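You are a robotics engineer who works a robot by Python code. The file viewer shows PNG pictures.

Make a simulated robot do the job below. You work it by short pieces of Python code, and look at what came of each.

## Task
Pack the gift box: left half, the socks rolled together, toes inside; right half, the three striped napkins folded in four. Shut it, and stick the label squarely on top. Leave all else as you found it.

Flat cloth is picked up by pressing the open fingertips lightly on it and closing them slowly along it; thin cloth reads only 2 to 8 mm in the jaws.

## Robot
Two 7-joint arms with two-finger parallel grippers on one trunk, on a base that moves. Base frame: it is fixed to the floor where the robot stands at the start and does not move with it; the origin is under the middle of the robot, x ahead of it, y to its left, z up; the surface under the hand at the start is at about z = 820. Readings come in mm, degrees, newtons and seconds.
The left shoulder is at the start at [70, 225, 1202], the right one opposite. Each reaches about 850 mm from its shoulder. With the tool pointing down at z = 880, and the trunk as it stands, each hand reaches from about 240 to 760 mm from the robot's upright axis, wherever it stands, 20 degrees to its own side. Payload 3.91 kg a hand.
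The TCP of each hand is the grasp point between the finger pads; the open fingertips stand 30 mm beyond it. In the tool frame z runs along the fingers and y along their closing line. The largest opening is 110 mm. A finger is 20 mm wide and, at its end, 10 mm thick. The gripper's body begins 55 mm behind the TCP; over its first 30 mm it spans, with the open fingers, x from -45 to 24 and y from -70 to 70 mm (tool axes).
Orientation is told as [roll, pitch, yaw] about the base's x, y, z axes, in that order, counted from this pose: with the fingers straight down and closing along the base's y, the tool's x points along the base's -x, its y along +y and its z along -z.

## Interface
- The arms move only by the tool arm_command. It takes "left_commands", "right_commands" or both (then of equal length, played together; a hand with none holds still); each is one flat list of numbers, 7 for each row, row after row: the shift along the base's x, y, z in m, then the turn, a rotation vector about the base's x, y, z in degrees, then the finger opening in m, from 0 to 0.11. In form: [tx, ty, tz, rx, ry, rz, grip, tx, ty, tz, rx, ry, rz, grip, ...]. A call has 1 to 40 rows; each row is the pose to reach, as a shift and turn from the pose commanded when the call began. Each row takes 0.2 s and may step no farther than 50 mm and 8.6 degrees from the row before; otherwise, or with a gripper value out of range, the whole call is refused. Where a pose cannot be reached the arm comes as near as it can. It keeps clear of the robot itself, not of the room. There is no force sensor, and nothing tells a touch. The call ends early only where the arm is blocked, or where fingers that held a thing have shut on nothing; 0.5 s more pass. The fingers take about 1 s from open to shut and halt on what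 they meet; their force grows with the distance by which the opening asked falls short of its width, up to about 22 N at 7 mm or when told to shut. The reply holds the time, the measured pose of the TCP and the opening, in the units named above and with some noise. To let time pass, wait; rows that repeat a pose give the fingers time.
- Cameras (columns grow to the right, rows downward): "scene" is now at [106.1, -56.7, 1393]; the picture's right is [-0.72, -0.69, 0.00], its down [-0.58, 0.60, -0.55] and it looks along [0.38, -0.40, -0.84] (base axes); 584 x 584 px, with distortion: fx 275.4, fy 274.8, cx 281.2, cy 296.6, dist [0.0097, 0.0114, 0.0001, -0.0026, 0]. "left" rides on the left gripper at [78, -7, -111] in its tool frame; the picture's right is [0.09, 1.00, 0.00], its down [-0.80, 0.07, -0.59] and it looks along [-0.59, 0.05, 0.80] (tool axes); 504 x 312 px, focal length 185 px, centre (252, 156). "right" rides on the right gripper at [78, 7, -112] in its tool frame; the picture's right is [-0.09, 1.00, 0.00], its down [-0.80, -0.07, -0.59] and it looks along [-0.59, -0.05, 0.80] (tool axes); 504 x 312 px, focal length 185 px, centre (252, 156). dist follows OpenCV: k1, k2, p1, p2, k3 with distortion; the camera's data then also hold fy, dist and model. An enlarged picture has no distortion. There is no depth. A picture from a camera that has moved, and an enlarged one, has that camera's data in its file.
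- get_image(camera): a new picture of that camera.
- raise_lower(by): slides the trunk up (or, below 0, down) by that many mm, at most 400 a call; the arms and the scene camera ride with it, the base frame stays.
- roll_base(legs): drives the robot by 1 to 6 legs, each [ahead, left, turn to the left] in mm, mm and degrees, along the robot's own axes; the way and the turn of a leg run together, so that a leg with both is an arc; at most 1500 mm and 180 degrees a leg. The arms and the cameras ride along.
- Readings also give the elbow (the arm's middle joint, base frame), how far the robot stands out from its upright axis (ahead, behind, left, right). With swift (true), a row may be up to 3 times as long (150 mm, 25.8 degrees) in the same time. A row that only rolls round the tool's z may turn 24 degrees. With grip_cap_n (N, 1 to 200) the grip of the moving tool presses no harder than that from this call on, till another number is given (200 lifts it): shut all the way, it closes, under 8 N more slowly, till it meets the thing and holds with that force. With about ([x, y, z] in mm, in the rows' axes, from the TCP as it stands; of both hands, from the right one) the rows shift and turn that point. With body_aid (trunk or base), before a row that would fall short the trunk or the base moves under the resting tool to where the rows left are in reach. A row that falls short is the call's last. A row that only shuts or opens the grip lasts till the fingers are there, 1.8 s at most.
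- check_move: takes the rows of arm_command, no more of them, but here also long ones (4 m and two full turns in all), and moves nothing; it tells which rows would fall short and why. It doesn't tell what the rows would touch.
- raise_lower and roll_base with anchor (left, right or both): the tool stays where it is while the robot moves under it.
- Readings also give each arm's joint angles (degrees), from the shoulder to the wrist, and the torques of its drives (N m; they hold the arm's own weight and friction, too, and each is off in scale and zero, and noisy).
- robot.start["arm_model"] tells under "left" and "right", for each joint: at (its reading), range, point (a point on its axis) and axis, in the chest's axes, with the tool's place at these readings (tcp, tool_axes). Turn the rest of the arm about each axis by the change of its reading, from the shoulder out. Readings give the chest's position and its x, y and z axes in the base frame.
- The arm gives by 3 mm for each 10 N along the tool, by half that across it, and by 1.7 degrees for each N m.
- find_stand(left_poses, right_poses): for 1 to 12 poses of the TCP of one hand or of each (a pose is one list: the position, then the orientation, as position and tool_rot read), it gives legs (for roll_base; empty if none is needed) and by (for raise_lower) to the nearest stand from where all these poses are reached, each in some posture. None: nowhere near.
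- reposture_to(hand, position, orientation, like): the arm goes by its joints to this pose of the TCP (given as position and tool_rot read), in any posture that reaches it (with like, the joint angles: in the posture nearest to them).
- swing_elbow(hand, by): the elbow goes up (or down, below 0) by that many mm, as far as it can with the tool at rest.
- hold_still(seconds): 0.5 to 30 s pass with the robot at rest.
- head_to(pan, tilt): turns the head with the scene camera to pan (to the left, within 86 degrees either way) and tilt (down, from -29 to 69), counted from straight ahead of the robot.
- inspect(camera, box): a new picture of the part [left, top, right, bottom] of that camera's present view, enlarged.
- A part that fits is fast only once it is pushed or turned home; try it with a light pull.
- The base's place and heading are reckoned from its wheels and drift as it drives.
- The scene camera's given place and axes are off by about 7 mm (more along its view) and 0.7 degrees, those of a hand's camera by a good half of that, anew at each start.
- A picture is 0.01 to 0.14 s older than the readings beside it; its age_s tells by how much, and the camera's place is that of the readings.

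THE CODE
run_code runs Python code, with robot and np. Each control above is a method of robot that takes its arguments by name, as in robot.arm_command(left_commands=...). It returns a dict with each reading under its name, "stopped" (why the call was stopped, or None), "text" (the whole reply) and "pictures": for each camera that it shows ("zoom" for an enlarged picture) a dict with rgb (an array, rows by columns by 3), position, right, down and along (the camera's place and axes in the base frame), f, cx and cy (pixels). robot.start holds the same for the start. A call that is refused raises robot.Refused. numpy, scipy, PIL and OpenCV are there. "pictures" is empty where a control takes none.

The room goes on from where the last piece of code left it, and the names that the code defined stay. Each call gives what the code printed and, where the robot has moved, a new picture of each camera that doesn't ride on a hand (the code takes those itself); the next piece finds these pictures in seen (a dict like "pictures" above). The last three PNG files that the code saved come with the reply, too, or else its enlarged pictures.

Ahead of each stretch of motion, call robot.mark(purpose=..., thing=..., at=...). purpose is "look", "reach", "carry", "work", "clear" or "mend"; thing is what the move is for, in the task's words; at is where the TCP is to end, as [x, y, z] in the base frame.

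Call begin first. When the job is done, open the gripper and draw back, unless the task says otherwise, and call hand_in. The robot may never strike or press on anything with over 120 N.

Request:
begin()

```text
The code runs in /workdir/runs/start0.
time_s: 0.0
left_position: [375.9, -6.4, 1044.8]
left_tool_rot: [0.1, 0.0, 0.0]
left_opening: 110.0
left_joint angles: [153.3, 1.2, -131.6, 116.5, -28.2, 42.1, -155.0]
left_joint torques: [9.56, 6.22, 3.04, -3.06, 0.08, 0.05, -0.12]
left_elbow: [217.0, 217.0, 1464.0]
right_position: [364.4, -395.8, 1015.2]
right_tool_rot: [0.0, 0.1, -0.1]
right_opening: 110.0
right_joint angles: [-1.2, 120.3, -0.8, 122.3, -71.0, 24.0, 126.6]
right_joint torques: [8.05, 10.64, 6.43, -2.82, 0.0, 0.1, 0.1]
right_elbow: [93.0, -484.0, 1352.0]
trunk travel left (down, up): [-697.0, 243.0]
robot x, y, heading: [0.1, -2.0, 0.1]
stands out: [430.0, 260.0, 290.0, 570.0]
chest position: [3.5, -2.3, 1201.5]
chest axes: [[1.0, 0.0, -0.0029], [0.0, 1.0, 0.0019], [0.0029, -0.0019, 1.0]]
head pan, tilt: [-46.1, 56.5]
at 0 s; pictures: scene
```

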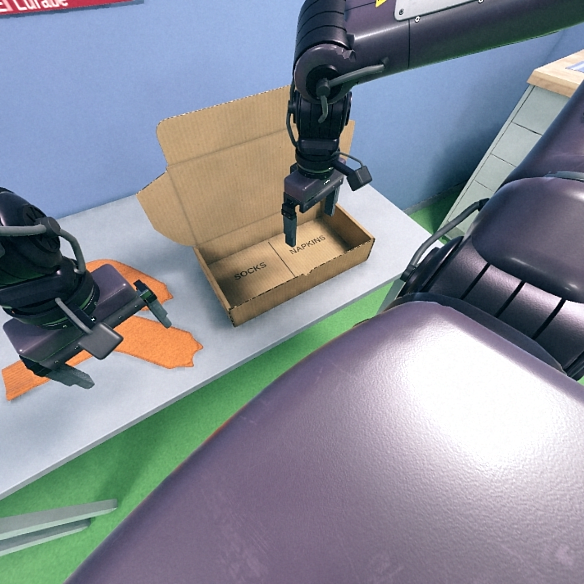

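```python
print(robot.start.keys())
print(robot.start['arm_model'])
print(robot.start['text'])
from PIL import Image
for c in ['left','right']:
    r=robot.get_image(camera=c)
    p=r['pictures'][c]
    print({k:v for k,v in p.items() if k!='rgb'})
    Image.fromarray(p['rgb']).resize((1008,624),Image.LANCZOS).save(c+'.png')
p=robot.start['pictures']['scene']
print({k:v for k,v in p.items() if k!='rgb'})
r=robot.inspect(camera='scene',box=[120,60,400,340])
p=r['pictures']['zoom']
print({k:v for k,v in p.items() if k!='rgb'},p['rgb'].shape)
Image.fromarray(p['rgb']).save('z.png')
```

```text
dict_keys(['stopped', 'text', 'time_s', 'left_position', 'left_tool_rot', 'left_opening', 'left_joint angles', 'left_joint torques', 'left_elbow', 'right_position', 'right_tool_rot', 'right_opening', 'right_joint angles', 'right_joint torques', 'right_elbow', 'trunk travel left (down, up)', 'robot x, y, heading', 'stands out', 'chest position', 'chest axes', 'head pan, tilt', 'pictures', 'arm_model'])
{'left': {'at': [153.3, 1.24, -131.63, 116.45, -28.23, 42.12, -154.99], 'range': [[-66.0, 170.0], [-23.0, 147.0], [-147.0, 147.0], [2.0, 144.0], [-84.0, 84.0], [-115.0, 115.0], [-172.0, 172.0]], 'point': [[66.5, 157.3, 0.1], [66.5, 227.3, 0.0], [106.7, 229.4, 80.5], [212.5, 219.3, 262.7], [322.6, 19.3, 90.9], [368.6, -2.1, 35.6], [368.9, -2.2, -19.4]], 'axis': [[0.0, -1.0, 0.0019], [-0.8946, 0.0009, 0.4468], [-0.4467, -0.0233, -0.8944], [0.6623, 0.6635, -0.348], [-0.6679, 0.3122, -0.6756], [0.4229, 0.9062, 0.0008], [-0.0064, 0.0021, 1.0]], 'slides': [False, False, False, False, False, False, False], 'tcp': [369.8, -2.5, -154.4], 'tool_axes': [[-1.0, 0.0001, -0.0064], [0.0001, 1.0, -0.0021], [0.0064, -0.0021, -1.0]]}, 'right': {'at': [-1.16, 120.28, -0.83, 122.34, -70.98, 24.02, 126.6],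 'range': [[-66.0, 170.0], [-23.0, 147.0], [-147.0, 147.0], [2.0, 144.0], [-84.0, 84.0], [-115.0, 115.0], [-172.0, 172.0]], 'point': [[66.5, -152.7, 0.7], [66.5, -222.7, 0.8], [67.3, -300.4, 46.3], [89.1, -481.6, 152.0], [339.3, -366.6, 75.9], [357.7, -391.3, 7.5], [357.9, -391.5, -47.5]], 'axis': [[0.0, -1.0, 0.0019], [-0.9998, 0.0, 0.0173], [0.0087, -0.8626, 0.5058], [0.0295, 0.5058, 0.8621], [0.542, -0.7328, 0.4114], [0.8036, 0.5951, 0.0012], [0.0038, -0.0031, -1.0]], 'slides': [False, False, False, False, False, False, False], 'tcp': [358.4, -391.9, -182.5], 'tool_axes': [[-1.0, 0.0015, -0.0039], [0.0015, 1.0, -0.0031], [0.0038, -0.0031, -1.0]]}}
time_s: 0.0
left_position: [375.9, -6.4, 1044.8]
left_tool_rot: [0.1, 0.0, 0.0]
left_opening: 110.0
left_joint angles: [153.3, 1.2, -131.6, 116.5, -28.2, 42.1, -155.0]
left_joint torques: [9.56, 6.22, 3.04, -3.06, 0.08, 0.05, -0.12]
left_elbow: [217.0, 217.0, 1464.0]
right_position: [364.4, -395.8, 1015.2]
right_tool_rot: [0.0, 0.1, -0.1]
right_opening: 110.0
right_joint angles: [-1.2, 120.3, -0.8, 122.3, -71.0, 24.0, 126.6]
right_joint torques: [8.05, 10.64, 6.43, -2.82, 0.0, 0.1, 0.1]
right_elbow: [93.0, -484.0, 1352.0]
trunk travel left (down, up): [-697.0, 243.0]
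robot x, y, heading: [0.1, -2.0, 0.1]
stands out: [430.0, 260.0, 290.0, 570.0]
chest position: [3.5, -2.3, 1201.5]
chest axes: [[1.0, 0.0, -0.0029], [0.0, 1.0, 0.0019], [0.0029, -0.0019, 1.0]]
head pan, tilt: [-46.1, 56.5]
{'position': array([ 297.4,  -14.9, 1157.1]), 'right': array([-0.0863,  0.9962,  0.0015]), 'down': array([0.7993, 0.0684, 0.5971]), 'along': array([ 0.5948,  0.0526, -0.8022]), 'f': 185.1, 'cx': 252.0, 'cy': 156.0, 'age_s': 0.041}
{'position': array([ 285.5, -388.7, 1128.5]), 'right': array([9.120e-02, 9.958e-01, 9.000e-04]), 'down': array([ 0.8004, -0.0738,  0.595 ]), 'along': array([ 0.5926, -0.0535, -0.8037]), 'f': 185.1, 'cx': 252.0, 'cy': 156.0, 'age_s': 0.029}
{'position': array([ 106.1,  -56.7, 1393. ]), 'right': array([-0.7203, -0.6937,  0.0008]), 'down': array([-0.58  ,  0.6016, -0.5493]), 'along': array([ 0.3806, -0.3961, -0.8356]), 'f': 275.4, 'cx': 281.2, 'cy': 296.6, 'fy': 274.8, 'dist': array([ 0.0097,  0.0114,  0.0001, -0.0026,  0.    ]), 'model': 'radial', 'age_s': 0.026}
{'position': array([ 106.1,  -56.7, 1393. ]), 'right': array([-0.7203, -0.6937,  0.0008]), 'down': array([-0.58  ,  0.6016, -0.5493]), 'along': array([ 0.3806, -0.3961, -0.8356]), 'f': 577.3, 'cx': 334.6, 'cy': 491.6, 'age_s': 0.026} (584, 584, 3)
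at 0 s; pictures: left.png, right.png, z.png
```

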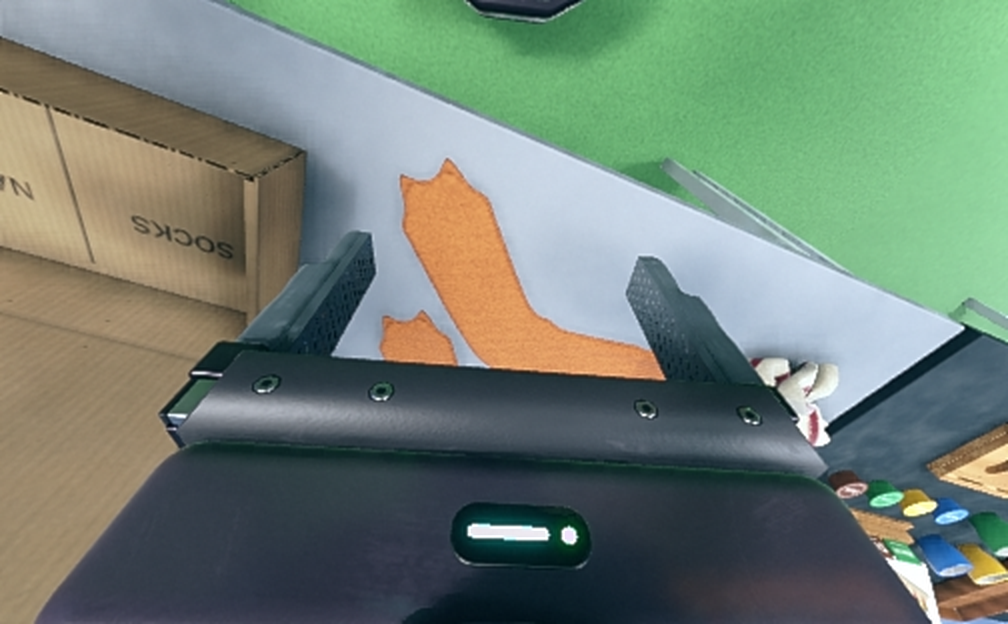

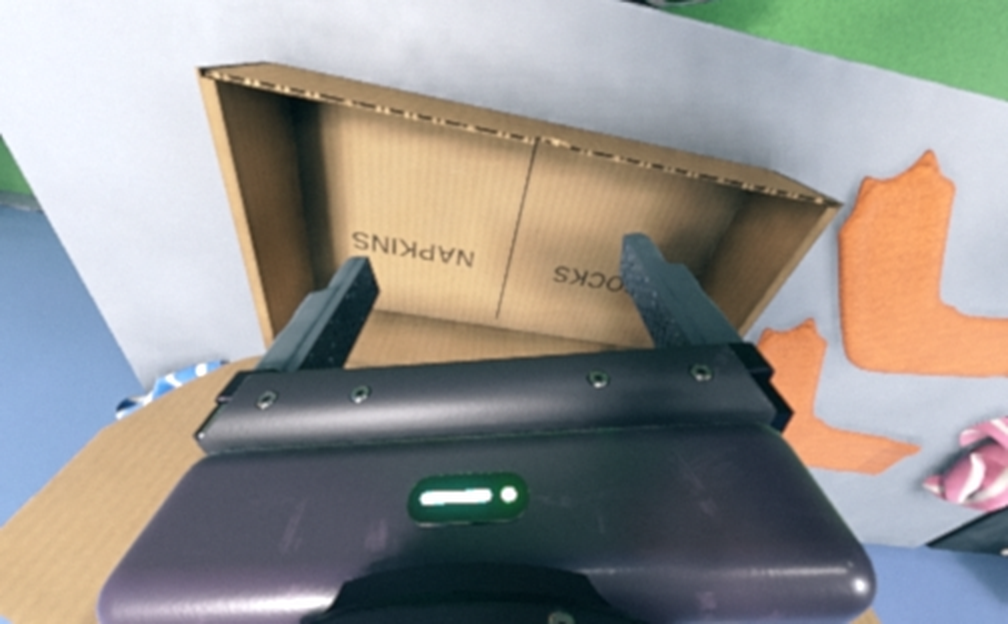

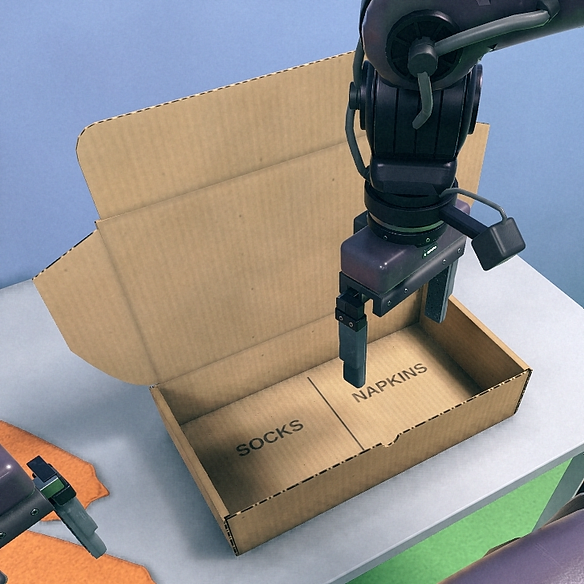

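```python
import cv2, pickle
PICS={}
def keep(name,p):
    PICS[name]=p
    return p
def save(p,name,scale=1):
    im=Image.fromarray(p['rgb'])
    if scale!=1: im=im.resize((int(im.width*scale),int(im.height*scale)),Image.LANCZOS)
    im.save(name)
def ray(p,u,v):
    fy=p.get('fy',p['f'])
    x=(u-p['cx'])/p['f']; y=(v-p['cy'])/fy
    if 'dist' in p and p['dist'] is not None:
        K=np.array([[p['f'],0,p['cx']],[0,fy,p['cy']],[0,0,1.]])
        x,y=cv2.undistortPoints(np.array([[[u,v]]],float),K,np.array(p['dist'],float))[0,0]
    d=np.array(p['right'])*x+np.array(p['down'])*y+np.array(p['along'])
    return np.array(p['position'],float),d/np.linalg.norm(d)
def hit(p,u,v,z=820):
    o,d=ray(p,u,v); return o+d*(z-o[2])/d[2]
def proj(p,X):
    X=np.atleast_2d(np.array(X,float))-np.array(p['position'])
    c=np.stack([X@np.array(p['right']),X@np.array(p['down']),X@np.array(p['along'])],1)
    fy=p.get('fy',p['f'])
    x=c[:,0]/c[:,2]; y=c[:,1]/c[:,2]
    if 'dist' in p and p['dist'] is not None:
        k1,k2,p1,p2,k3=p['dist']; r2=x*x+y*y; k=1+k1*r2+k2*r2*r2+k3*r2**3
        x,y=x*k+2*p1*x*y+p2*(r2+2*x*x), y*k+p1*(r2+2*y*y)+2*p2*x*y
    return np.stack([x*p['f']+p['cx'],y*fy+p['cy']],1)
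def tri(*obs):
    A=np.zeros((3,3));b=np.zeros(3);R=[]
    for p,u,v in obs:
        o,d=ray(p,u,v); M=np.eye(3)-np.outer(d,d); A+=M;b+=M@o;R.append((o,M))
    X=np.linalg.solve(A,b)
    return X,[round(float(np.linalg.norm(M@(X-o))),1) for o,M in R]
np.set_printoptions(precision=1,suppress=True)
keep('s0',robot.start['pictures']['scene'])
keep('l0',robot.get_image(camera='left')['pictures']['left'])
keep('r0',robot.get_image(camera='right')['pictures']['right'])
keep('z0',robot.inspect(camera='scene',box=[120,60,400,340])['pictures']['zoom'])
robot.mark(purpose='look',thing='the table with the napkins and the label',at=[375.9,-6.4,1044.8])
r=robot.head_to(pan=20,tilt=42)
print(r['text'])
keep('s1',r['pictures']['scene']) if 'scene' in r['pictures'] else None
```

```text
time_s: 1.8
left_position: [376.0, -6.5, 1044.6]
left_tool_rot: [0.2, 0.0, 0.0]
left_opening: 110.0
left_joint angles: [153.2, 1.2, -131.6, 116.4, -28.2, 42.2, -155.0]
left_joint torques: [9.41, 5.96, 3.03, -3.0, 0.08, 0.05, -0.13]
left_elbow: [217.0, 216.0, 1464.0]
right_position: [364.3, -395.6, 1015.3]
right_tool_rot: [0.1, 0.2, -0.1]
right_opening: 110.0
right_joint angles: [-1.2, 120.3, -0.8, 122.3, -71.0, 24.1, 126.6]
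right_joint torques: [8.34, 10.4, 6.47, -3.13, 0.07, 0.12, 0.08]
right_elbow: [93.0, -484.0, 1352.0]
trunk travel left (down, up): [-697.0, 243.0]
robot x, y, heading: [0.1, -2.0, 0.1]
stands out: [430.0, 260.0, 290.0, 570.0]
chest position: [3.6, -2.2, 1201.5]
chest axes: [[1.0, 0.0, -0.003], [0.0, 1.0, 0.0019], [0.003, -0.0019, 1.0]]
head pan, tilt: [19.9, 42.0]
at 2 s; pictures: scene, 007_zoom.png
```

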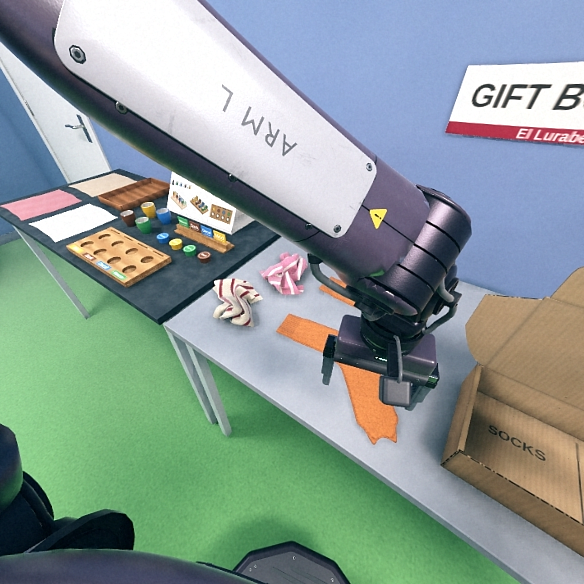

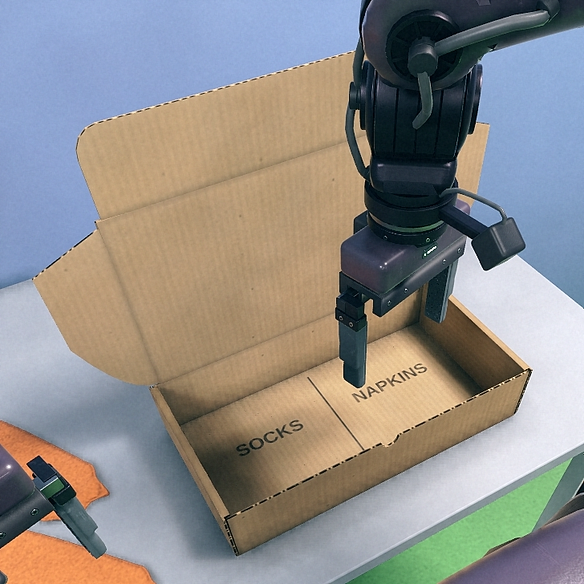

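```python
keep('s1',seen['scene'])
print({k:v for k,v in seen['scene'].items() if k!='rgb'})
def zoom(cam,box,name=None,key=None):
    p=robot.inspect(camera=cam,box=[int(b) for b in box])['pictures']['zoom']
    if key: keep(key,p)
    if name: save(p,name)
    return p
zoom('scene',[195,230,325,360],'a.png','z1')
zoom('scene',[0,120,260,380],'b.png')
zoom('right',[0,130,180,280],'c.png','z2')
s=PICS['s1']
for n,uv in dict(corner=(163,324),edge=(530,583),nap1=(237,300),nap2=(285,275),cuff=(385,438),toe=(283,323),boxc=(443,466)).items(): print(n,hit(s,*uv))
s=PICS['s0']
for n,uv in dict(edge=(0,497),edge2=(380,288),cor=(432,236),back=(60,215),back2=(365,180),boxFL=(236,327),boxFR=(366,260)).items(): print(n,hit(s,*uv))
```

```text
{'position': array([ 138.4,   27.9, 1414. ]), 'right': array([ 0.3, -0.9, -0. ]), 'down': array([-0.6, -0.2, -0.7]), 'along': array([ 0.7,  0.3, -0.7]), 'f': 275.4, 'cx': 281.2, 'cy': 296.6, 'fy': 274.8, 'dist': array([ 0.,  0.,  0., -0.,  0.]), 'model': 'radial', 'age_s': 0.022}
corner [528.1 533.6 820. ]
edge [ 291.3 -303.1  820. ]
nap1 [691.9 379.3 820. ]
nap2 [865.5 279.2 820. ]
cuff [421.1 -93.9 820. ]
toe [648.5 209.1 820. ]
boxc [ 407.3 -200.5  820. ]
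edge [424.3 272.5 820. ]
edge2 [ 204.2 -521.9  820. ]
cor [ 197.5 -785.4  820. ]
back [1054.   -77.9  820. ]
back2 [ 493.  -876.3  820. ]
boxFL [ 383.8 -194.8  820. ]
boxFR [ 283.4 -575.6  820. ]
at 2 s; pictures: a.png, b.png, c.png
```

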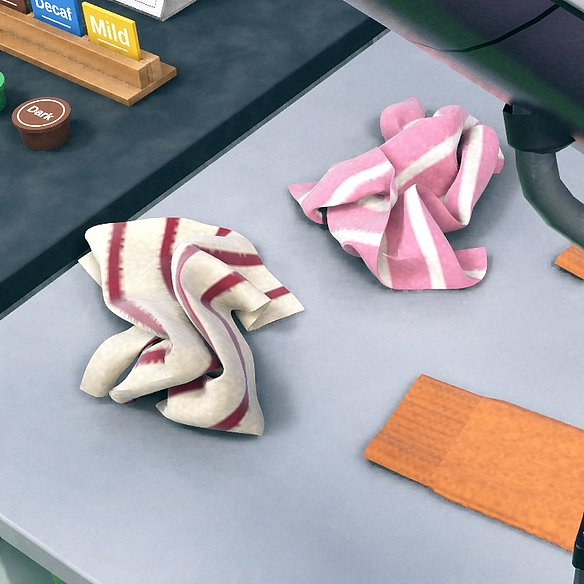

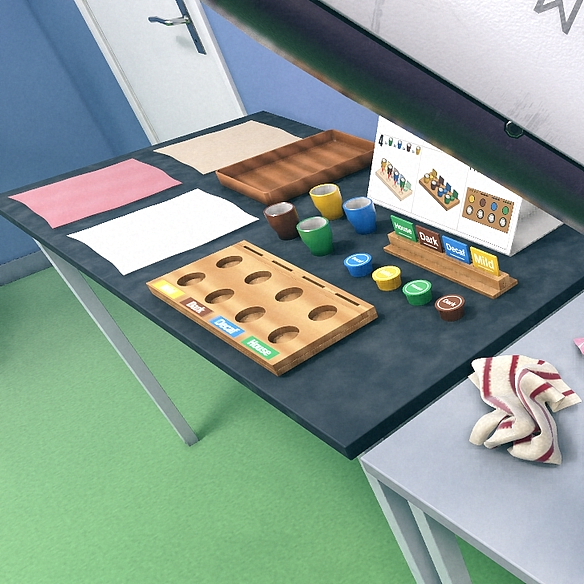

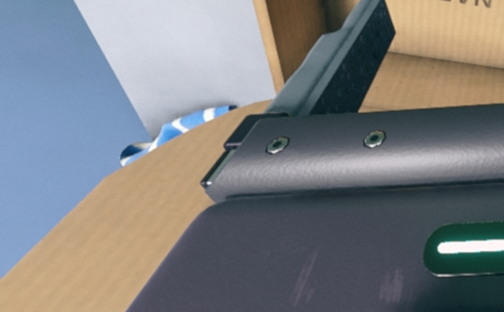

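```python
np.set_printoptions(precision=2,suppress=True)
robot.mark(purpose='look',thing='the label and the third napkin',at=[375.9,-6.4,1044.8])
r=robot.head_to(pan=-22,tilt=32)
keep('s2',robot.get_image(camera='scene')['pictures']['scene'])
```

```text
at 3 s; pictures: scene
```

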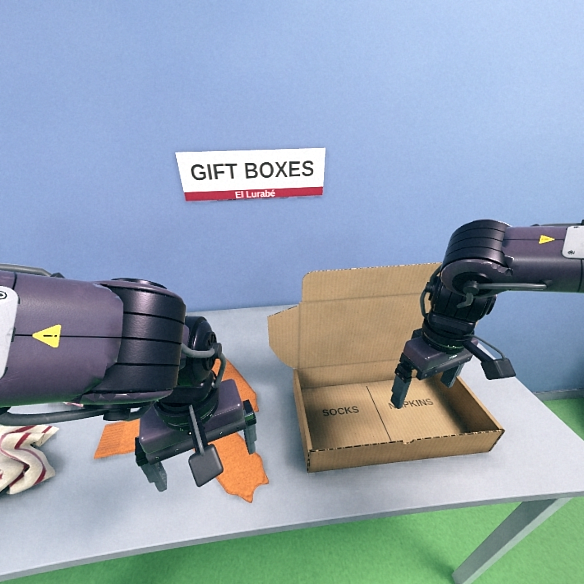

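```python
zoom('scene',[260,240,520,500],'a.png','z3')
zoom('scene',[80,300,300,520],'b.png','z4')
zoom('left',[120,50,340,200],'c.png','z5')
r0=PICS['r0'];l0=PICS['l0']
print(hit(r0,62,205),hit(r0,110,182),hit(r0,68,190))
```

```text
[ 624.39 -910.82  820.  ] [ 557.3  -742.99  820.  ] [ 573.44 -857.65  820.  ]
at 3 s; pictures: a.png, b.png, c.png
```

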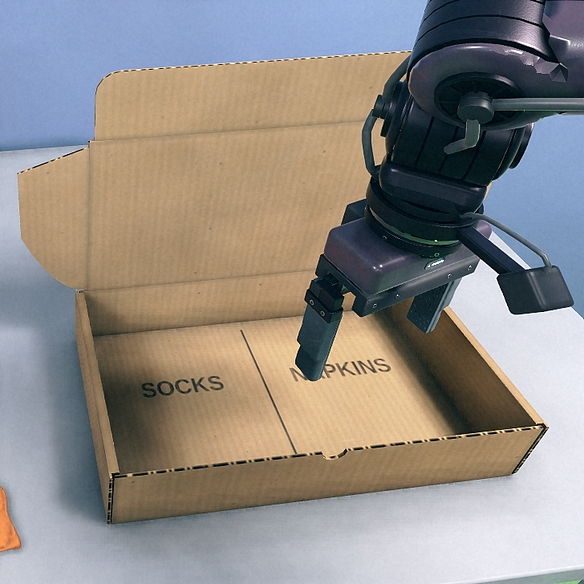

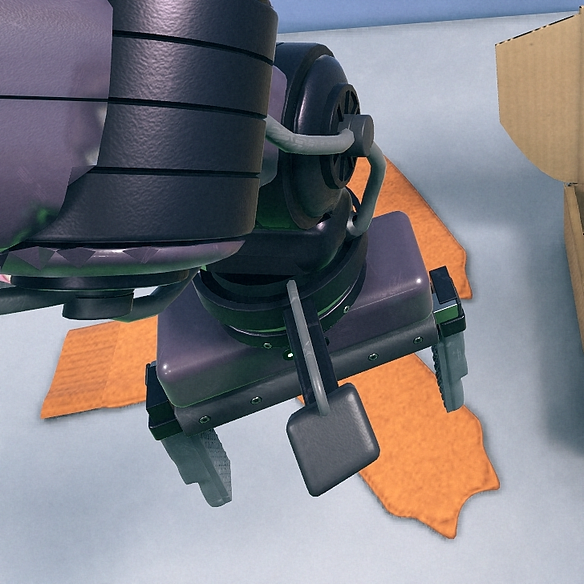

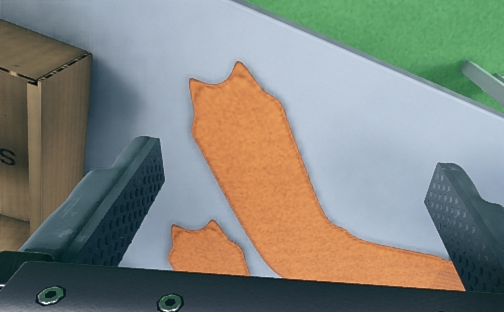

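```python
z0,z3,z4,z5=[PICS[k] for k in ['z0','z3','z4','z5']]
print('toe1',tri((z4,452,538),(z5,240,62),(r0,465,75)))
print('toe2',tri((z4,499,487),(z5,191,79),(r0,433.5,89)))
print('FLb',tri((z3,110,523),(z0,239,555),(z5,92,54)))
print('FLt',tri((z3,112,475),(z0,225,519),(z5,37,82),(r0,419,102.5)))
print('FRt',tri((z3,548,426),(z0,531,371),(r0,99.5,34)))
print('FRb',tri((z3,514,474),(z0,515,414),(r0,133,31)))
for n,uv in dict(BLt=(80,291),FLt=(112,475),FRt=(548,426)).items(): print(n,hit(z3,*uv,z=890))
print('lid corner',tri((z3,91,141),(z0,97,221)), 'flap',tri((z3,18,173),(z0,33,279)))
```

```text
toe1 (array([385.6 , -64.48, 820.64]), [10.4, 9.7, 1.1])
toe2 (array([ 402.67, -105.93,  822.94]), [10.8, 9.8, 1.6])
FLb (array([ 412.69, -210.59,  757.95]), [5.5, 2.8, 5.7])
FLt (array([ 389.53, -189.21,  898.88]), [8.2, 3.7, 9.2, 3.4])
FRt (array([ 274.49, -534.64,  935.95]), [9.5, 6.2, 14.3])
FRb (array([ 275.09, -540.92,  859.93]), [7.4, 5.7, 11.9])
BLt [ 597.77 -262.32  890.  ]
FLt [ 395.79 -200.38  890.  ]
FRt [ 284.34 -594.43  890.  ]
lid corner (array([ 577.66, -254.89, 1107.8 ]), [3.8, 3.8]) flap (array([ 606.09, -191.48, 1068.84]), [4.0, 4.0])
at 3 s; pictures: none, as the robot has not moved
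```

```python
from scipy.spatial.transform import Rotation as Rot, Slerp
R0=np.diag([-1.,1,-1])
def rpy2R(rpy): return Rot.from_euler('xyz',rpy,degrees=True).as_matrix()@R0
def R2rpy(R): return Rot.from_matrix(R@R0.T).as_euler('xyz',degrees=True)
def rv(axis,deg):
    a=np.array(axis,float); return Rot.from_rotvec(a/np.linalg.norm(a)*np.radians(deg)).as_matrix()
AM=robot.start['arm_model']
def fk(hand,q,full=False):
    m=AM[hand]; R=np.eye(3); t=np.zeros(3); pts=[];axs=[]
    for i in range(7):
        p=np.array(m['point'][i]); a=np.array(m['axis'][i])
        pts.append(R@p+t); axs.append(R@a)
        Ri=rv(a,q[i]-m['at'][i]); t=t+R@(p-Ri@p); R=R@Ri
    P=R@np.array(m['tcp'])+t; Rt=R@np.array(m['tool_axes']).T
    return (P,Rt,np.array(pts),np.array(axs)) if full else (P,Rt)
r=robot.get_image(camera='left'); print(r.keys())
st=robot.start
def toolpts(r,hand,X): return np.array(r[hand+'_position'])+np.atleast_2d(X)@rpy2R(r[hand+'_tool_rot']).T
tips=np.array([[10,-55,30],[-10,-55,30],[10,55,30],[-10,55,30],[10,-65,30],[10,65,30]],float)
from PIL import ImageDraw
def mark_img(p,pts,name,scale=1,col=(255,0,0),labels=None,lines=None):
    im=Image.fromarray(p['rgb'])
    if scale!=1: im=im.resize((int(im.width*scale),int(im.height*scale)),Image.LANCZOS)
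    d=ImageDraw.Draw(im)
    if pts is not None and len(pts):
      for i,(u,v) in enumerate(proj(p,pts)*scale):
        d.line([u-4,v,u+4,v],fill=col); d.line([u,v-4,u,v+4],fill=col)
        if labels: d.text((u+4,v+3),str(labels[i]),fill=col)
    for L in lines or []:
        d.line([tuple(x) for x in proj(p,L)*scale],fill=(0,255,255))
    if name: im.save(name)
    return im
ims=[]
for h in ['left','right']:
    for b in ([150,100,230,170],[290,100,370,170]):
        p=zoom(h,b,key=f'tip_{h}_{b[0]}'); print(p['rgb'].shape)
        ims.append(mark_img(p,toolpts(st,h,tips),None))
def sheet(ims,name,cols=2):
    w=max(i.width for i in ims);h=max(i.height for i in ims)
    S=Image.new('RGB',(w*cols,h*((len(ims)+cols-1)//cols)))
    for k,i in enumerate(ims): S.paste(i,((k%cols)*w,(k//cols)*h))
    S.save(name)
sheet(ims,'a.png')
ims=[]
for b,h in (([120,440,200,520],'left'),([210,390,290,470],'left'),([365,350,445,430],'right'),([420,340,500,420],'right')):
    p=zoom('scene',b,key=f'stip{b[0]}'); ims.append(mark_img(p,toolpts(st,h,tips),None,labels=list(range(6))))
sheet(ims,'b.png')
```

```text
dict_keys(['stopped', 'text', 'taken', 'pictures'])
(312, 504, 3)
(312, 504, 3)
(312, 504, 3)
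(312, 504, 3)
at 3 s; pictures: a.png, b.png
```

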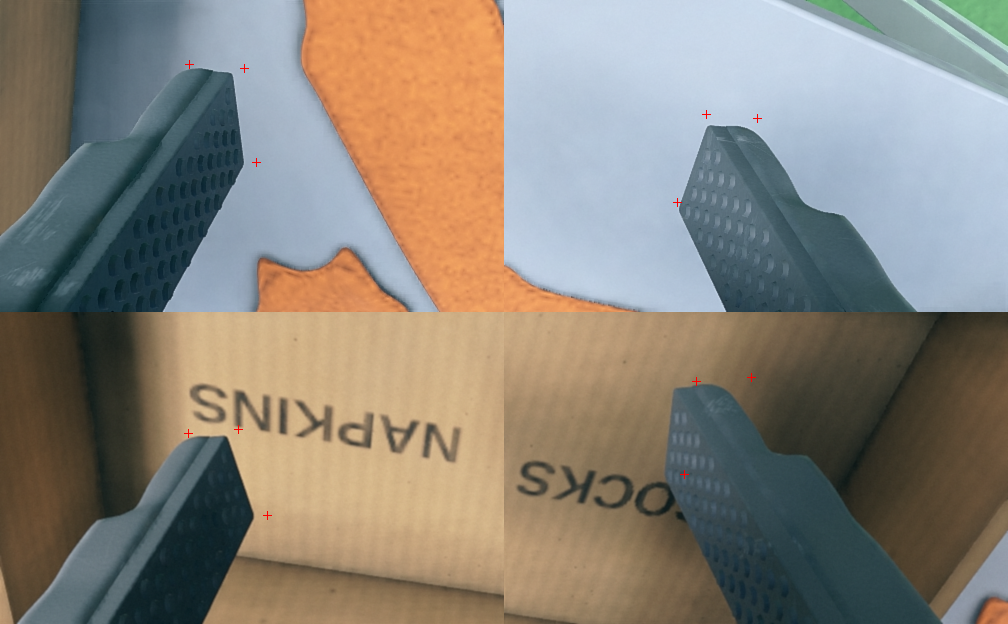

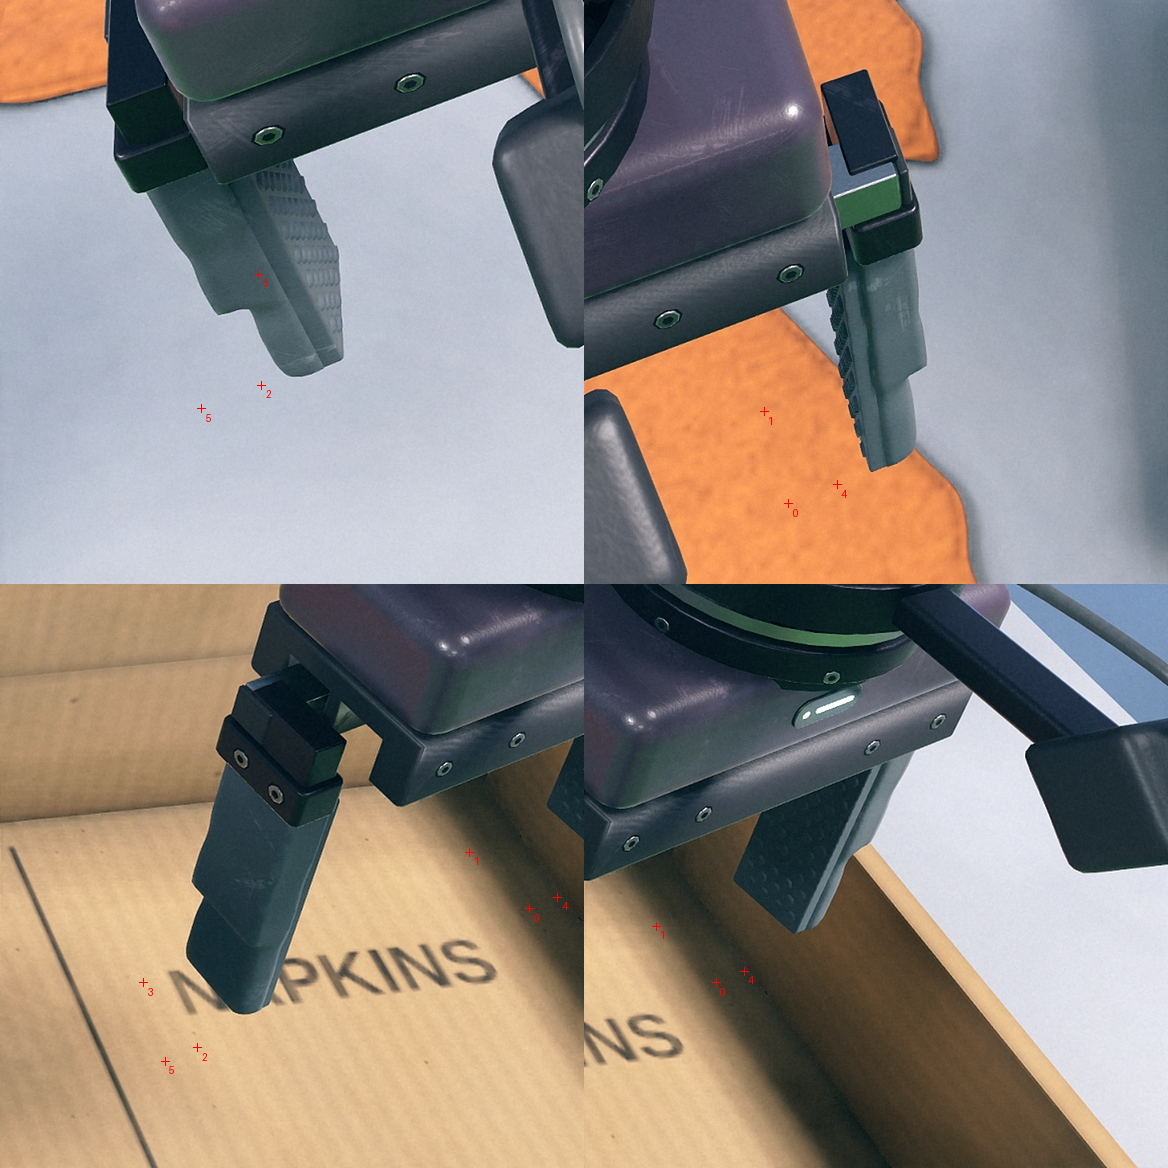

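```python
from scipy.optimize import least_squares
DEL={'scene':np.zeros(6),'left':np.zeros(6),'right':np.zeros(6)}
CAMOF={}
def corr(p,cam,d=None):
    d=DEL[cam] if d is None else d
    Rc=np.array([p['right'],p['down'],p['along']],float).T
    U,_,Vt=np.linalg.svd(Rc); Rc=U@Vt
    q=dict(p); q['position']=np.array(p['position'],float)+Rc@d[3:]
    Rn=Rc@Rot.from_rotvec(np.radians(d[:3])).as_matrix()
    q['right'],q['down'],q['along']=Rn.T; q['cam']=cam; q['raw']=p
    return q
for k in PICS:
    CAMOF[k]='scene' if (k[0]=='s' or k in('z0','z1','z3','z4')) else ('left' if (k in('l0','z5') or 'left' in k) else 'right')
print(CAMOF)
OBS=[];KNOWN={};PT={};ZP={}
def ob(pid,key,u,v,w=1): OBS.append((pid,key,u,v,w))
TL=toolpts(st,'left',tips);TR=toolpts(st,'right',tips)
for i in range(4): KNOWN[f'L{i}']=TL[i];KNOWN[f'R{i}']=TR[i]
ob('L0','tip_left_150',233,74);ob('L1','tip_left_150',243,164);ob('L2','tip_left_290',205,126);ob('L3','tip_left_290',175,207)
ob('R0','tip_right_150',226,124);ob('R1','tip_right_150',254,205);ob('R2','tip_right_290',171,77);ob('R3','tip_right_290',162,164)
ob('L2','stip120',343,359);ob('L0','stip210',286,471);ob('R2','stip365',273,419);ob('R0','stip420',211,349);ob('R1','stip420',150,297)
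for pid,L in dict(toe1=[('z4',452,538),('z5',240,62),('r0',465,75)],toe2=[('z4',499,487),('z5',191,79),('r0',433.5,89)],
  FLb=[('z3',110,523),('z0',239,555),('z5',92,54)],FLt=[('z3',112,475),('z0',225,519),('z5',37,82),('r0',419,102.5)],
  FRt=[('z3',548,426),('z0',531,371),('r0',99.5,34)],FRb=[('z3',514,474),('z0',515,414),('r0',133,31)],
  divB=[('z3',241,330),('z0',308,377),('r0',248.5,159),('l0',46,131)]).items():
    for k,u,v in L: ob(pid,k,u,v,0.4)
def BA(verbose=True):
    ids=sorted({o[0] for o in OBS if o[0] not in KNOWN})
    for i in ids:
        if i not in PT: PT[i]=tri(*[(corr(PICS[o[1]],CAMOF[o[1]]),o[2],o[3]) for o in OBS if o[0]==i])[0]
    cams=['scene','left','right']
    x0=np.concatenate([DEL[c] for c in cams]+[PT[i] for i in ids])
    sig={'scene':np.array([.8]*3+[7,7,10]),'left':np.array([.45]*3+[4,4,5]),'right':np.array([.45]*3+[4,4,5])}
    def res(x,detail=False):
        D={c:x[6*k:6*k+6] for k,c in enumerate(cams)}
        P=dict(KNOWN); P.update({i:x[18+3*k:21+3*k] for k,i in enumerate(ids)})
        C={k:corr(PICS[k],CAMOF[k],D[CAMOF[k]]) for k in {o[1] for o in OBS}}
        out=[]
        for pid,k,u,v,w in OBS:
            e=(proj(C[k],P[pid])[0]-[u,v])/C[k]['f']; dist=np.linalg.norm(P[pid]-C[k]['position'])
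            if detail: print(pid,k,np.round(e*dist,1))
            out+=list(e*dist/np.hypot(0.7,dist*0.0012)*w)
        for c in cams: out+=list(D[c]/sig[c])
        for i,(z,s) in ZP.items(): out.append((P[i][2]-z)/s)
        return np.array(out)
    s=least_squares(res,x0,loss='soft_l1',f_scale=2,x_scale='jac')
    for k,c in enumerate(cams): DEL[c]=s.x[6*k:6*k+6]
    for k,i in enumerate(ids): PT[i]=s.x[18+3*k:21+3*k]
    if verbose: res(s.x,True)
    cov=np.linalg.inv(s.jac.T@s.jac); sd=np.sqrt(np.diag(cov))
    for k,c in enumerate(cams): print(c,DEL[c],'sd',sd[6*k:6*k+6])
    for k,i in enumerate(ids): print(i,PT[i],sd[18+3*k:21+3*k])
BA()
```

```text
{'s0': 'scene', 'l0': 'left', 'r0': 'right', 'z0': 'scene', 's1': 'scene', 'z1': 'scene', 'z2': 'right', 's2': 'scene', 'z3': 'scene', 'z4': 'scene', 'z5': 'left', 'tip_left_150': 'left', 'tip_left_290': 'left', 'tip_right_150': 'right', 'tip_right_290': 'right', 'stip120': 'scene', 'stip210': 'scene', 'stip365': 'scene', 'stip420': 'scene'}
L0 tip_left_150 [-0.1 -0.4]
L1 tip_left_150 [0.5 0.7]
L2 tip_left_290 [-0.1 -0.9]
L3 tip_left_290 [-0.2  0.6]
R0 tip_right_150 [ 0.  -0.4]
R1 tip_right_150 [0.3 0.4]
R2 tip_right_290 [ 0.  -0.5]
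R3 tip_right_290 [-0.2  0.4]
L2 stip120 [ 0.5 -0.2]
L0 stip210 [-0.8  0.2]
R2 stip365 [0.7 0.2]
R0 stip420 [0.3 0.4]
R1 stip420 [-0.5 -0.9]
toe1 z4 [-0.5 -0.2]
toe1 z5 [-0.2 -0.5]
toe1 r0 [-0.   0.2]
toe2 z4 [-0.9 -0.4]
toe2 z5 [-0.3 -0.3]
toe2 r0 [-0.1 -0.2]
FLb z3 [0.2 0.2]
FLb z0 [-0.2 -0.1]
FLb z5 [-0.   0.1]
FLt z3 [0.7 1. ]
FLt z0 [ 0.1 -0.5]
FLt z5 [0.2 0.1]
FLt r0 [0.1 0.5]
FRt z3 [-2.5  1.3]
FRt z0 [-1.1 -0.5]
FRt r0 [-1.1 -0.3]
FRb z3 [0.7 0.1]
FRb z0 [ 0.6 -0.2]
FRb r0 [0.4 0.3]
divB z3 [0.2 0.3]
divB z0 [-0.4  0.5]
divB r0 [-0.1  0.1]
divB l0 [-0.1  0.1]
scene [-0.48 -0.63  0.96 -7.66  5.68  5.66] sd [0.27 0.24 0.15 2.72 2.57 1.27]
left [ 0.07 -0.01 -0.26  1.08 -1.37  3.56] sd [0.33 0.29 0.23 1.   1.01 0.95]
right [-0.05 -0.07  0.03  3.42 -0.62 -2.22] sd [0.32 0.35 0.21 1.2  1.03 0.98]
FLb [ 394.56 -180.    808.03] [3.4  3.23 8.65]
FLt [ 391.14 -177.41  896.03] [1.28 1.16 2.1 ]
FRb [ 282.53 -553.16  815.25] [1.55 5.28 7.63]
FRt [ 281.82 -546.04  897.96] [1.33 5.42 6.61]
divB [ 518.52 -414.27  822.12] [3.08 2.62 4.12]
toe1 [386.92 -54.42 816.92] [1.76 1.44 3.54]
toe2 [404.16 -95.74 819.03] [1.77 1.41 3.31]
at 3 s; pictures: none, as the robot has not moved
```

```python
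def C(k): return corr(PICS[k],CAMOF[k])
s0,s1,s2=C('s0'),C('s1'),C('s2')
E=np.array([hit(s1,163,324),hit(s1,530,583),hit(s0,0,497),hit(s0,380,288),hit(s2,0,570),hit(s2,583,490)]);print(E)
a=np.polyfit(E[:,1],E[:,0],1); print(a,np.degrees(np.arctan(a[0])))
TH=-np.degrees(np.arctan(a[0]))
RT=rv([0,0,1],TH)
def B(u,v=None,z=None):
    X=np.array(u if v is None else [u,v,z],float); return X@RT.T
def T(X): return np.array(X,float)@RT
def ortho(p,u0,u1,v0,v1,z=820,res=1.,name=None,grid=50,pts=None):
    W=int((v1-v0)/res);H=int((u1-u0)/res)
    vv,uu=np.meshgrid(v1-(np.arange(W)+.5)*res,u1-(np.arange(H)+.5)*res)
    X=B(np.stack([uu.ravel(),vv.ravel(),np.full(W*H,z)],1))
    m=proj(p,X).astype(np.float32).reshape(H,W,2)-0.5
    m[(((X-p['position'])@p['along'])<=1).reshape(H,W)]=-10
    im=Image.fromarray(cv2.remap(p['rgb'],m[...,0],m[...,1],cv2.INTER_CUBIC))
    if grid:
        d=ImageDraw.Draw(im,'RGBA')
        for u in np.arange(np.ceil(u0/grid)*grid,u1,grid):
            y=(u1-u)/res; d.line([0,y,W,y],fill=(0,0,0,60)); d.text((2,y-11),f'{u:.0f}',fill=(200,0,0))
        for v in np.arange(np.ceil(v0/grid)*grid,v1,grid):
            x=(v1-v)/res; d.line([x,0,x,H],fill=(0,0,0,60)); d.text((x+2,2),f'{v:.0f}',fill=(0,0,200))
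        for q in pts or []:
            x=(v1-q[1])/res;y=(u1-q[0])/res; d.ellipse([x-3,y-3,x+3,y+3],outline=(255,0,0))
    if name: im.save(name)
    return im
print(T(E)); print({k:T(v) for k,v in PT.items()})
sheet([ortho(s,300,1100,-800,800,res=1.6,grid=100) for s in (s1,s2,C('r0'))],'a.png',1)
```

```text
[[ 515.09  544.28  820.  ]
 [ 275.54 -278.57  820.  ]
 [ 436.05  287.64  820.  ]
 [ 206.43 -492.89  820.  ]
 [ 460.8   330.    820.  ]
 [ 175.15 -638.19  820.  ]]
[  0.29 356.94] 16.320897689009985
[[ 341.38  667.1   820.  ]
 [ 342.72 -189.91  820.  ]
 [ 337.65  398.59  820.  ]
 [ 336.63 -415.02  820.  ]
 [ 349.5   446.19  820.  ]
 [ 347.44 -563.25  820.  ]]
{'FLb': array([429.25, -61.87, 808.03]), 'FLt': array([425.23, -60.35, 896.03]), 'FRb': array([ 426.6 , -451.48,  815.25]), 'FRt': array([ 423.91, -444.84,  897.96]), 'divB': array([ 614.04, -251.86,  822.12]), 'toe1': array([386.62,  56.5 , 816.92]), 'toe2': array([414.78,  21.69, 819.03])}
at 3 s; pictures: a.png
```

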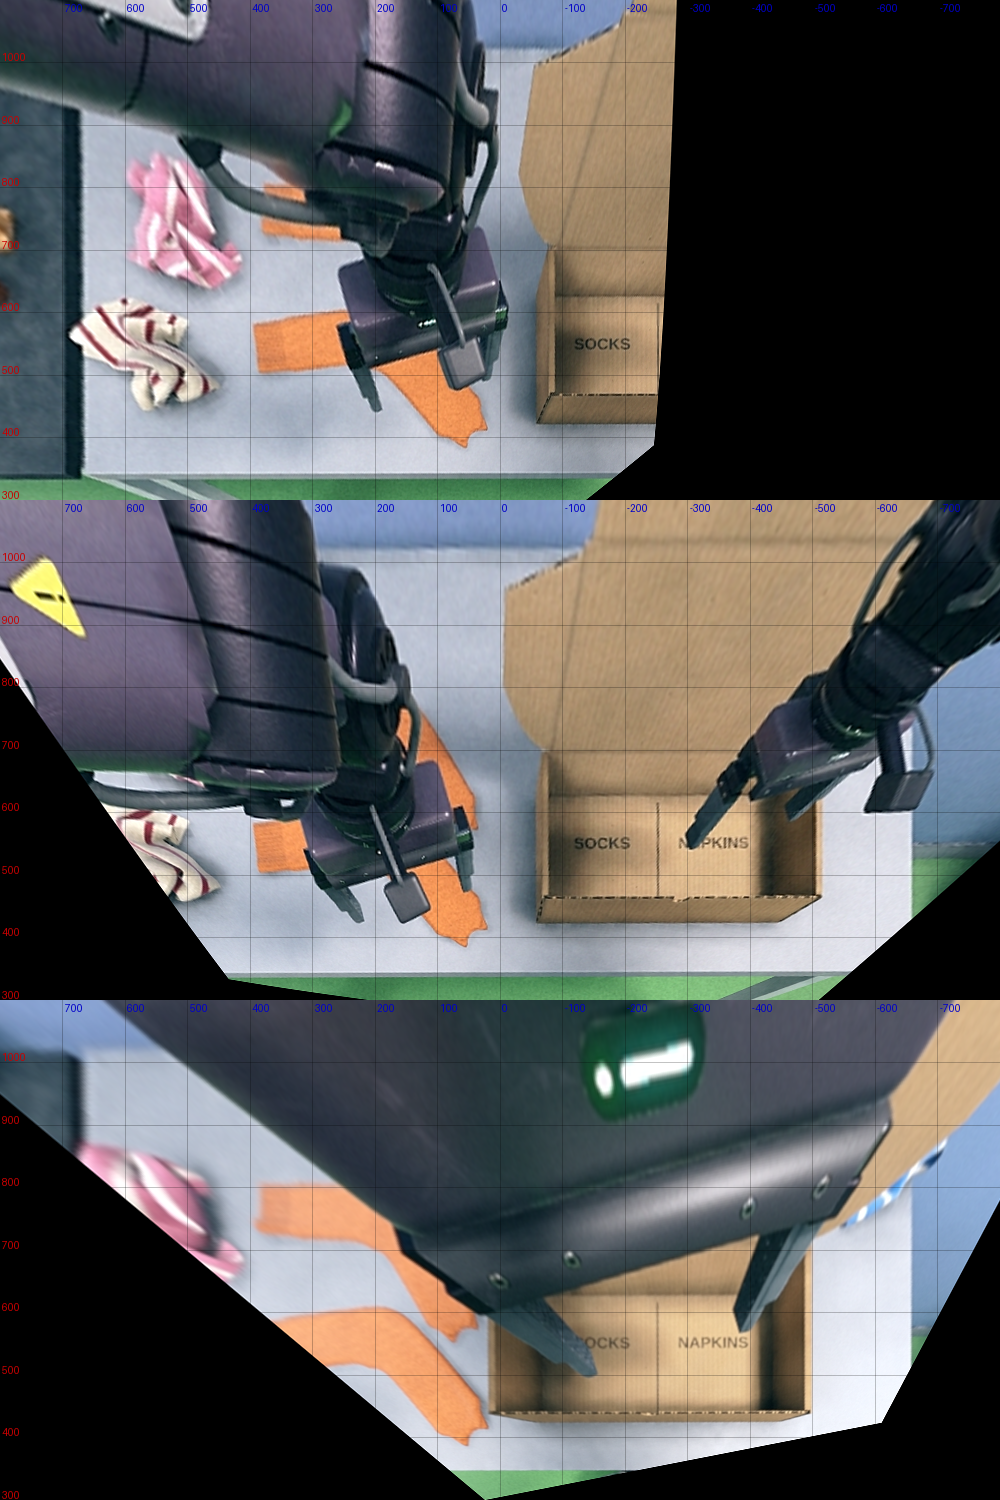

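```python
LAST={}
CMD={}
def upd(r):
    for k,v in r.items():
        if k not in('pictures','text'): LAST[k]=v
    return r
def sync(hands=('left','right')):
    for h in hands:
        g=CMD[h][2] if h in CMD else 110.
        CMD[h]=(np.array(LAST[h+'_position'],float),rpy2R(LAST[h+'_tool_rot']),g)
def ang(Ra,Rb): return np.degrees(np.linalg.norm(Rot.from_matrix(Ra@Rb.T).as_rotvec()))
def ori(yaw=0,tilt=0,tdir=0):
    # yaw about z in table frame (0: closing along v, camera toward the robot); the fingers then point `tilt` deg off the vertical toward table direction tdir
    d=B(np.cos(np.radians(tdir)),np.sin(np.radians(tdir)),0)
    ax=np.cross([0,0,-1],d)
    return rv(ax,tilt)@rv([0,0,1],TH+yaw)@R0
def W(p=None,R=None,g=None,v=45,w=7.8,n=None,tip=False):
    # p in table frame (TCP, or the fingertips' middle if tip)
    return dict(p=None if p is None else np.array(p,float),R=R,g=g,v=v,w=w,n=n,tip=tip)
def plan(left=None,right=None,smooth=1.5,start=None):
    H={h:w for h,w in (('left',left),('right',right)) if w}
    m=max(len(w) for w in H.values()); K={}
    for h,ws in H.items():
        P,R,g=(start or CMD)[h]; K[h]=[(P,R,g)]
        for i in range(m):
            w=ws[i] if i<len(ws) and ws[i] else W()
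            if w['R'] is not None: R=w['R']
            if w['p'] is not None: P=B(w['p'])-(R[:,2]*30 if w['tip'] else 0)
            if w['g'] is not None: g=w['g']
            K[h].append((P,R,g))
    dur=[]
    for i in range(m):
        d=1e-3
        for h,ws in H.items():
            w=ws[i] if i<len(ws) and ws[i] else W()
            a,b=K[h][i],K[h][i+1]
            d=max(d,np.linalg.norm(a[0]-b[0])/w['v'],ang(a[1],b[1])/w['w'],w['n'] or 0)
        dur.append(d)
    t=np.concatenate([[0],np.cumsum(dur)]); tot=t[-1]+smooth; N=max(1,int(np.ceil(tot-1e-6)))
    out={}
    for h in H:
        Ps=np.array([k[0] for k in K[h]]); gs=np.array([k[2] for k in K[h]]); sl=Slerp(t,Rot.from_matrix([k[1] for k in K[h]]))
        rows=[]
        for j in range(1,N+1):
            ts=np.clip(j*tot/N-np.linspace(0,smooth,9),0,t[-1])
            P=np.array([np.interp(ts,t,Ps[:,c]).mean() for c in range(3)])
            rows.append((P,sl(ts).mean().as_matrix(),float(np.interp(ts,t,gs).mean())))
        out[h]=rows
    return out
def flat(h,rows,base=None):
    P0,Rb,_=base or CMD[h]; o=[];prev=np.zeros(3)
    for P,R,g in rows:
        r=Rot.from_matrix(R@Rb.T).as_rotvec(); a=np.linalg.norm(r)
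        if a>1e-6:
            alt=r*(1-2*np.pi/a)
            if np.linalg.norm(alt-prev)<np.linalg.norm(r-prev): r=alt
        prev=r
        o+=list((P-P0)/1000)+list(np.degrees(r))+[min(.11,max(0,g/1000))]
    return [float(x) for x in o]
def status(hands=('left','right')):
    for h in hands:
        P=np.array(LAST[h+'_position']);R=rpy2R(LAST[h+'_tool_rot'])
        print(h,'T',np.round(T(P),1),'tip',np.round(T(P+30*R[:,2]),1),'err',np.round(T(P-CMD[h][0]),1),'aerr',round(ang(R,CMD[h][1]),1),'open',LAST[h+'_opening'],'q',np.round(LAST[h+'_joint angles']).astype(int),'elb',np.round(T(LAST[h+'_elbow'])).astype(int))
def play(rows,quiet=False,**kw):
    N=max(len(r) for r in rows.values())
    for i in range(0,N,40):
        args={h+'_commands':flat(h,r[i:i+40]) for h,r in rows.items()}
        r=upd(robot.arm_command(**args,**kw))
        for h,rr in rows.items(): CMD[h]=rr[i:i+40][-1]
        extra=[l for l in r['text'].split('\n') if l.split(':')[0] not in r]
        if extra: print('TEXT',extra)
        if r['stopped']:
            print('STOPPED',r['stopped']); status(rows.keys()); sync(rows.keys()); raise RuntimeError('stopped')
    if not quiet: print('t',r['time_s'],'rows',N); status(rows.keys())
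    return r
def go(left=None,right=None,smooth=1.5,quiet=False,**kw): return play(plan(left,right,smooth),quiet,**kw)
def check(left=None,right=None,start=None):
    rows=plan(left,right,0); N=max(len(r) for r in rows.values())
    idx=sorted(set(np.linspace(0,N-1,min(N,40)).round().astype(int)))
    r=robot.check_move(**{h+'_commands':flat(h,[rr[i] for i in idx]) for h,rr in rows.items()})
    print(N,r['text'])
NP=[0]
def pic(cam,box=None,name=None,key=None,scale=1):
    p=robot.get_image(camera=cam)['pictures'][cam] if box is None else robot.inspect(camera=cam,box=[int(round(b)) for b in box])['pictures']['zoom']
    NP[0]+=1; key=key or f'p{NP[0]}'; PICS[key]=p; CAMOF[key]=cam
    q=corr(p,cam); q['key']=key
    if name: save(q,name,scale)
    return q
def zat(cam,Xt,half,name=None,key=None):
    # enlarged picture around table-frame point Xt, half-size in mm
    p=pic(cam); X=B(Xt); u,v=proj(p,X)[0]; s=half*p['f']/((X-p['position'])@p['along'])
    Hh,Ww=p['rgb'].shape[:2]; sx=s*Ww/Hh
    s=min(s,Hh/2); sx=min(sx,Ww/2); u=np.clip(u,sx,Ww-sx); v=np.clip(v,s,Hh-s)
    return pic(cam,[u-sx,v-s,u+sx,v+s],name,key)
def mark(purpose,thing,Xt): robot.mark(purpose=purpose,thing=thing,at=[float(x) for x in B(Xt)])
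def drive_to(u,v,head=0,**kw):
    x,y,hd=LAST['robot x, y, heading']; d=rv([0,0,1],-hd)@(B(u,v,0)-[x,y,0]); turn=TH+head-hd
    a=np.radians(turn)
    if abs(a)>1e-3:
        M=np.array([[np.sin(a),-(1-np.cos(a))],[1-np.cos(a),np.sin(a)]])/a; d=np.linalg.solve(M,d[:2])
    r=upd(robot.roll_base(legs=[[float(d[0]),float(d[1]),float(turn)]],**kw)); sync()
    x,y,hd=r['robot x, y, heading']; print('base',np.round(T([x,y,0]),1),round(hd-TH,1),r['stopped'],r['stands out'])
    return r
upd(robot.start); sync()
mark('reach','the socks',[600,70,960])
r=drive_to(125,215)
r=upd(robot.head_to(pan=0,tilt=52)); sync(); status()
```

```text
base [123.4 214.    0. ] -0.1 None [430.0, 260.0, 290.0, 560.0]
left T [ 501.6  209.8 1044.6] tip [ 501.6  209.9 1014.6] err [0. 0. 0.] aerr 0.0 open 110.0 q [ 153    1 -132  116  -28   42 -155] elb [ 342  433 1464]
right T [ 489.7 -179.2 1015.3] tip [ 489.6 -179.2  985.3] err [0. 0. 0.] aerr 0.0 open 110.0 q [ -1 120  -1 122 -71  24 127] elb [ 218 -268 1352]
at 7 s; pictures: scene
```

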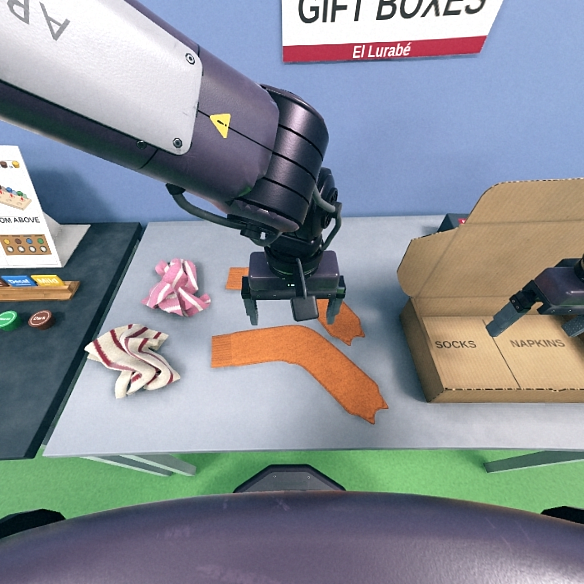

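```python
pic('scene',[410,185,500,275],'a.png')
p=pic('scene',[190,220,410,440],'b.png',key='socks0')
ortho(p,350,850,-30,450,z=822,res=0.5,name='c.png')
```

```text
at 7 s; pictures: a.png, b.png, c.png
```

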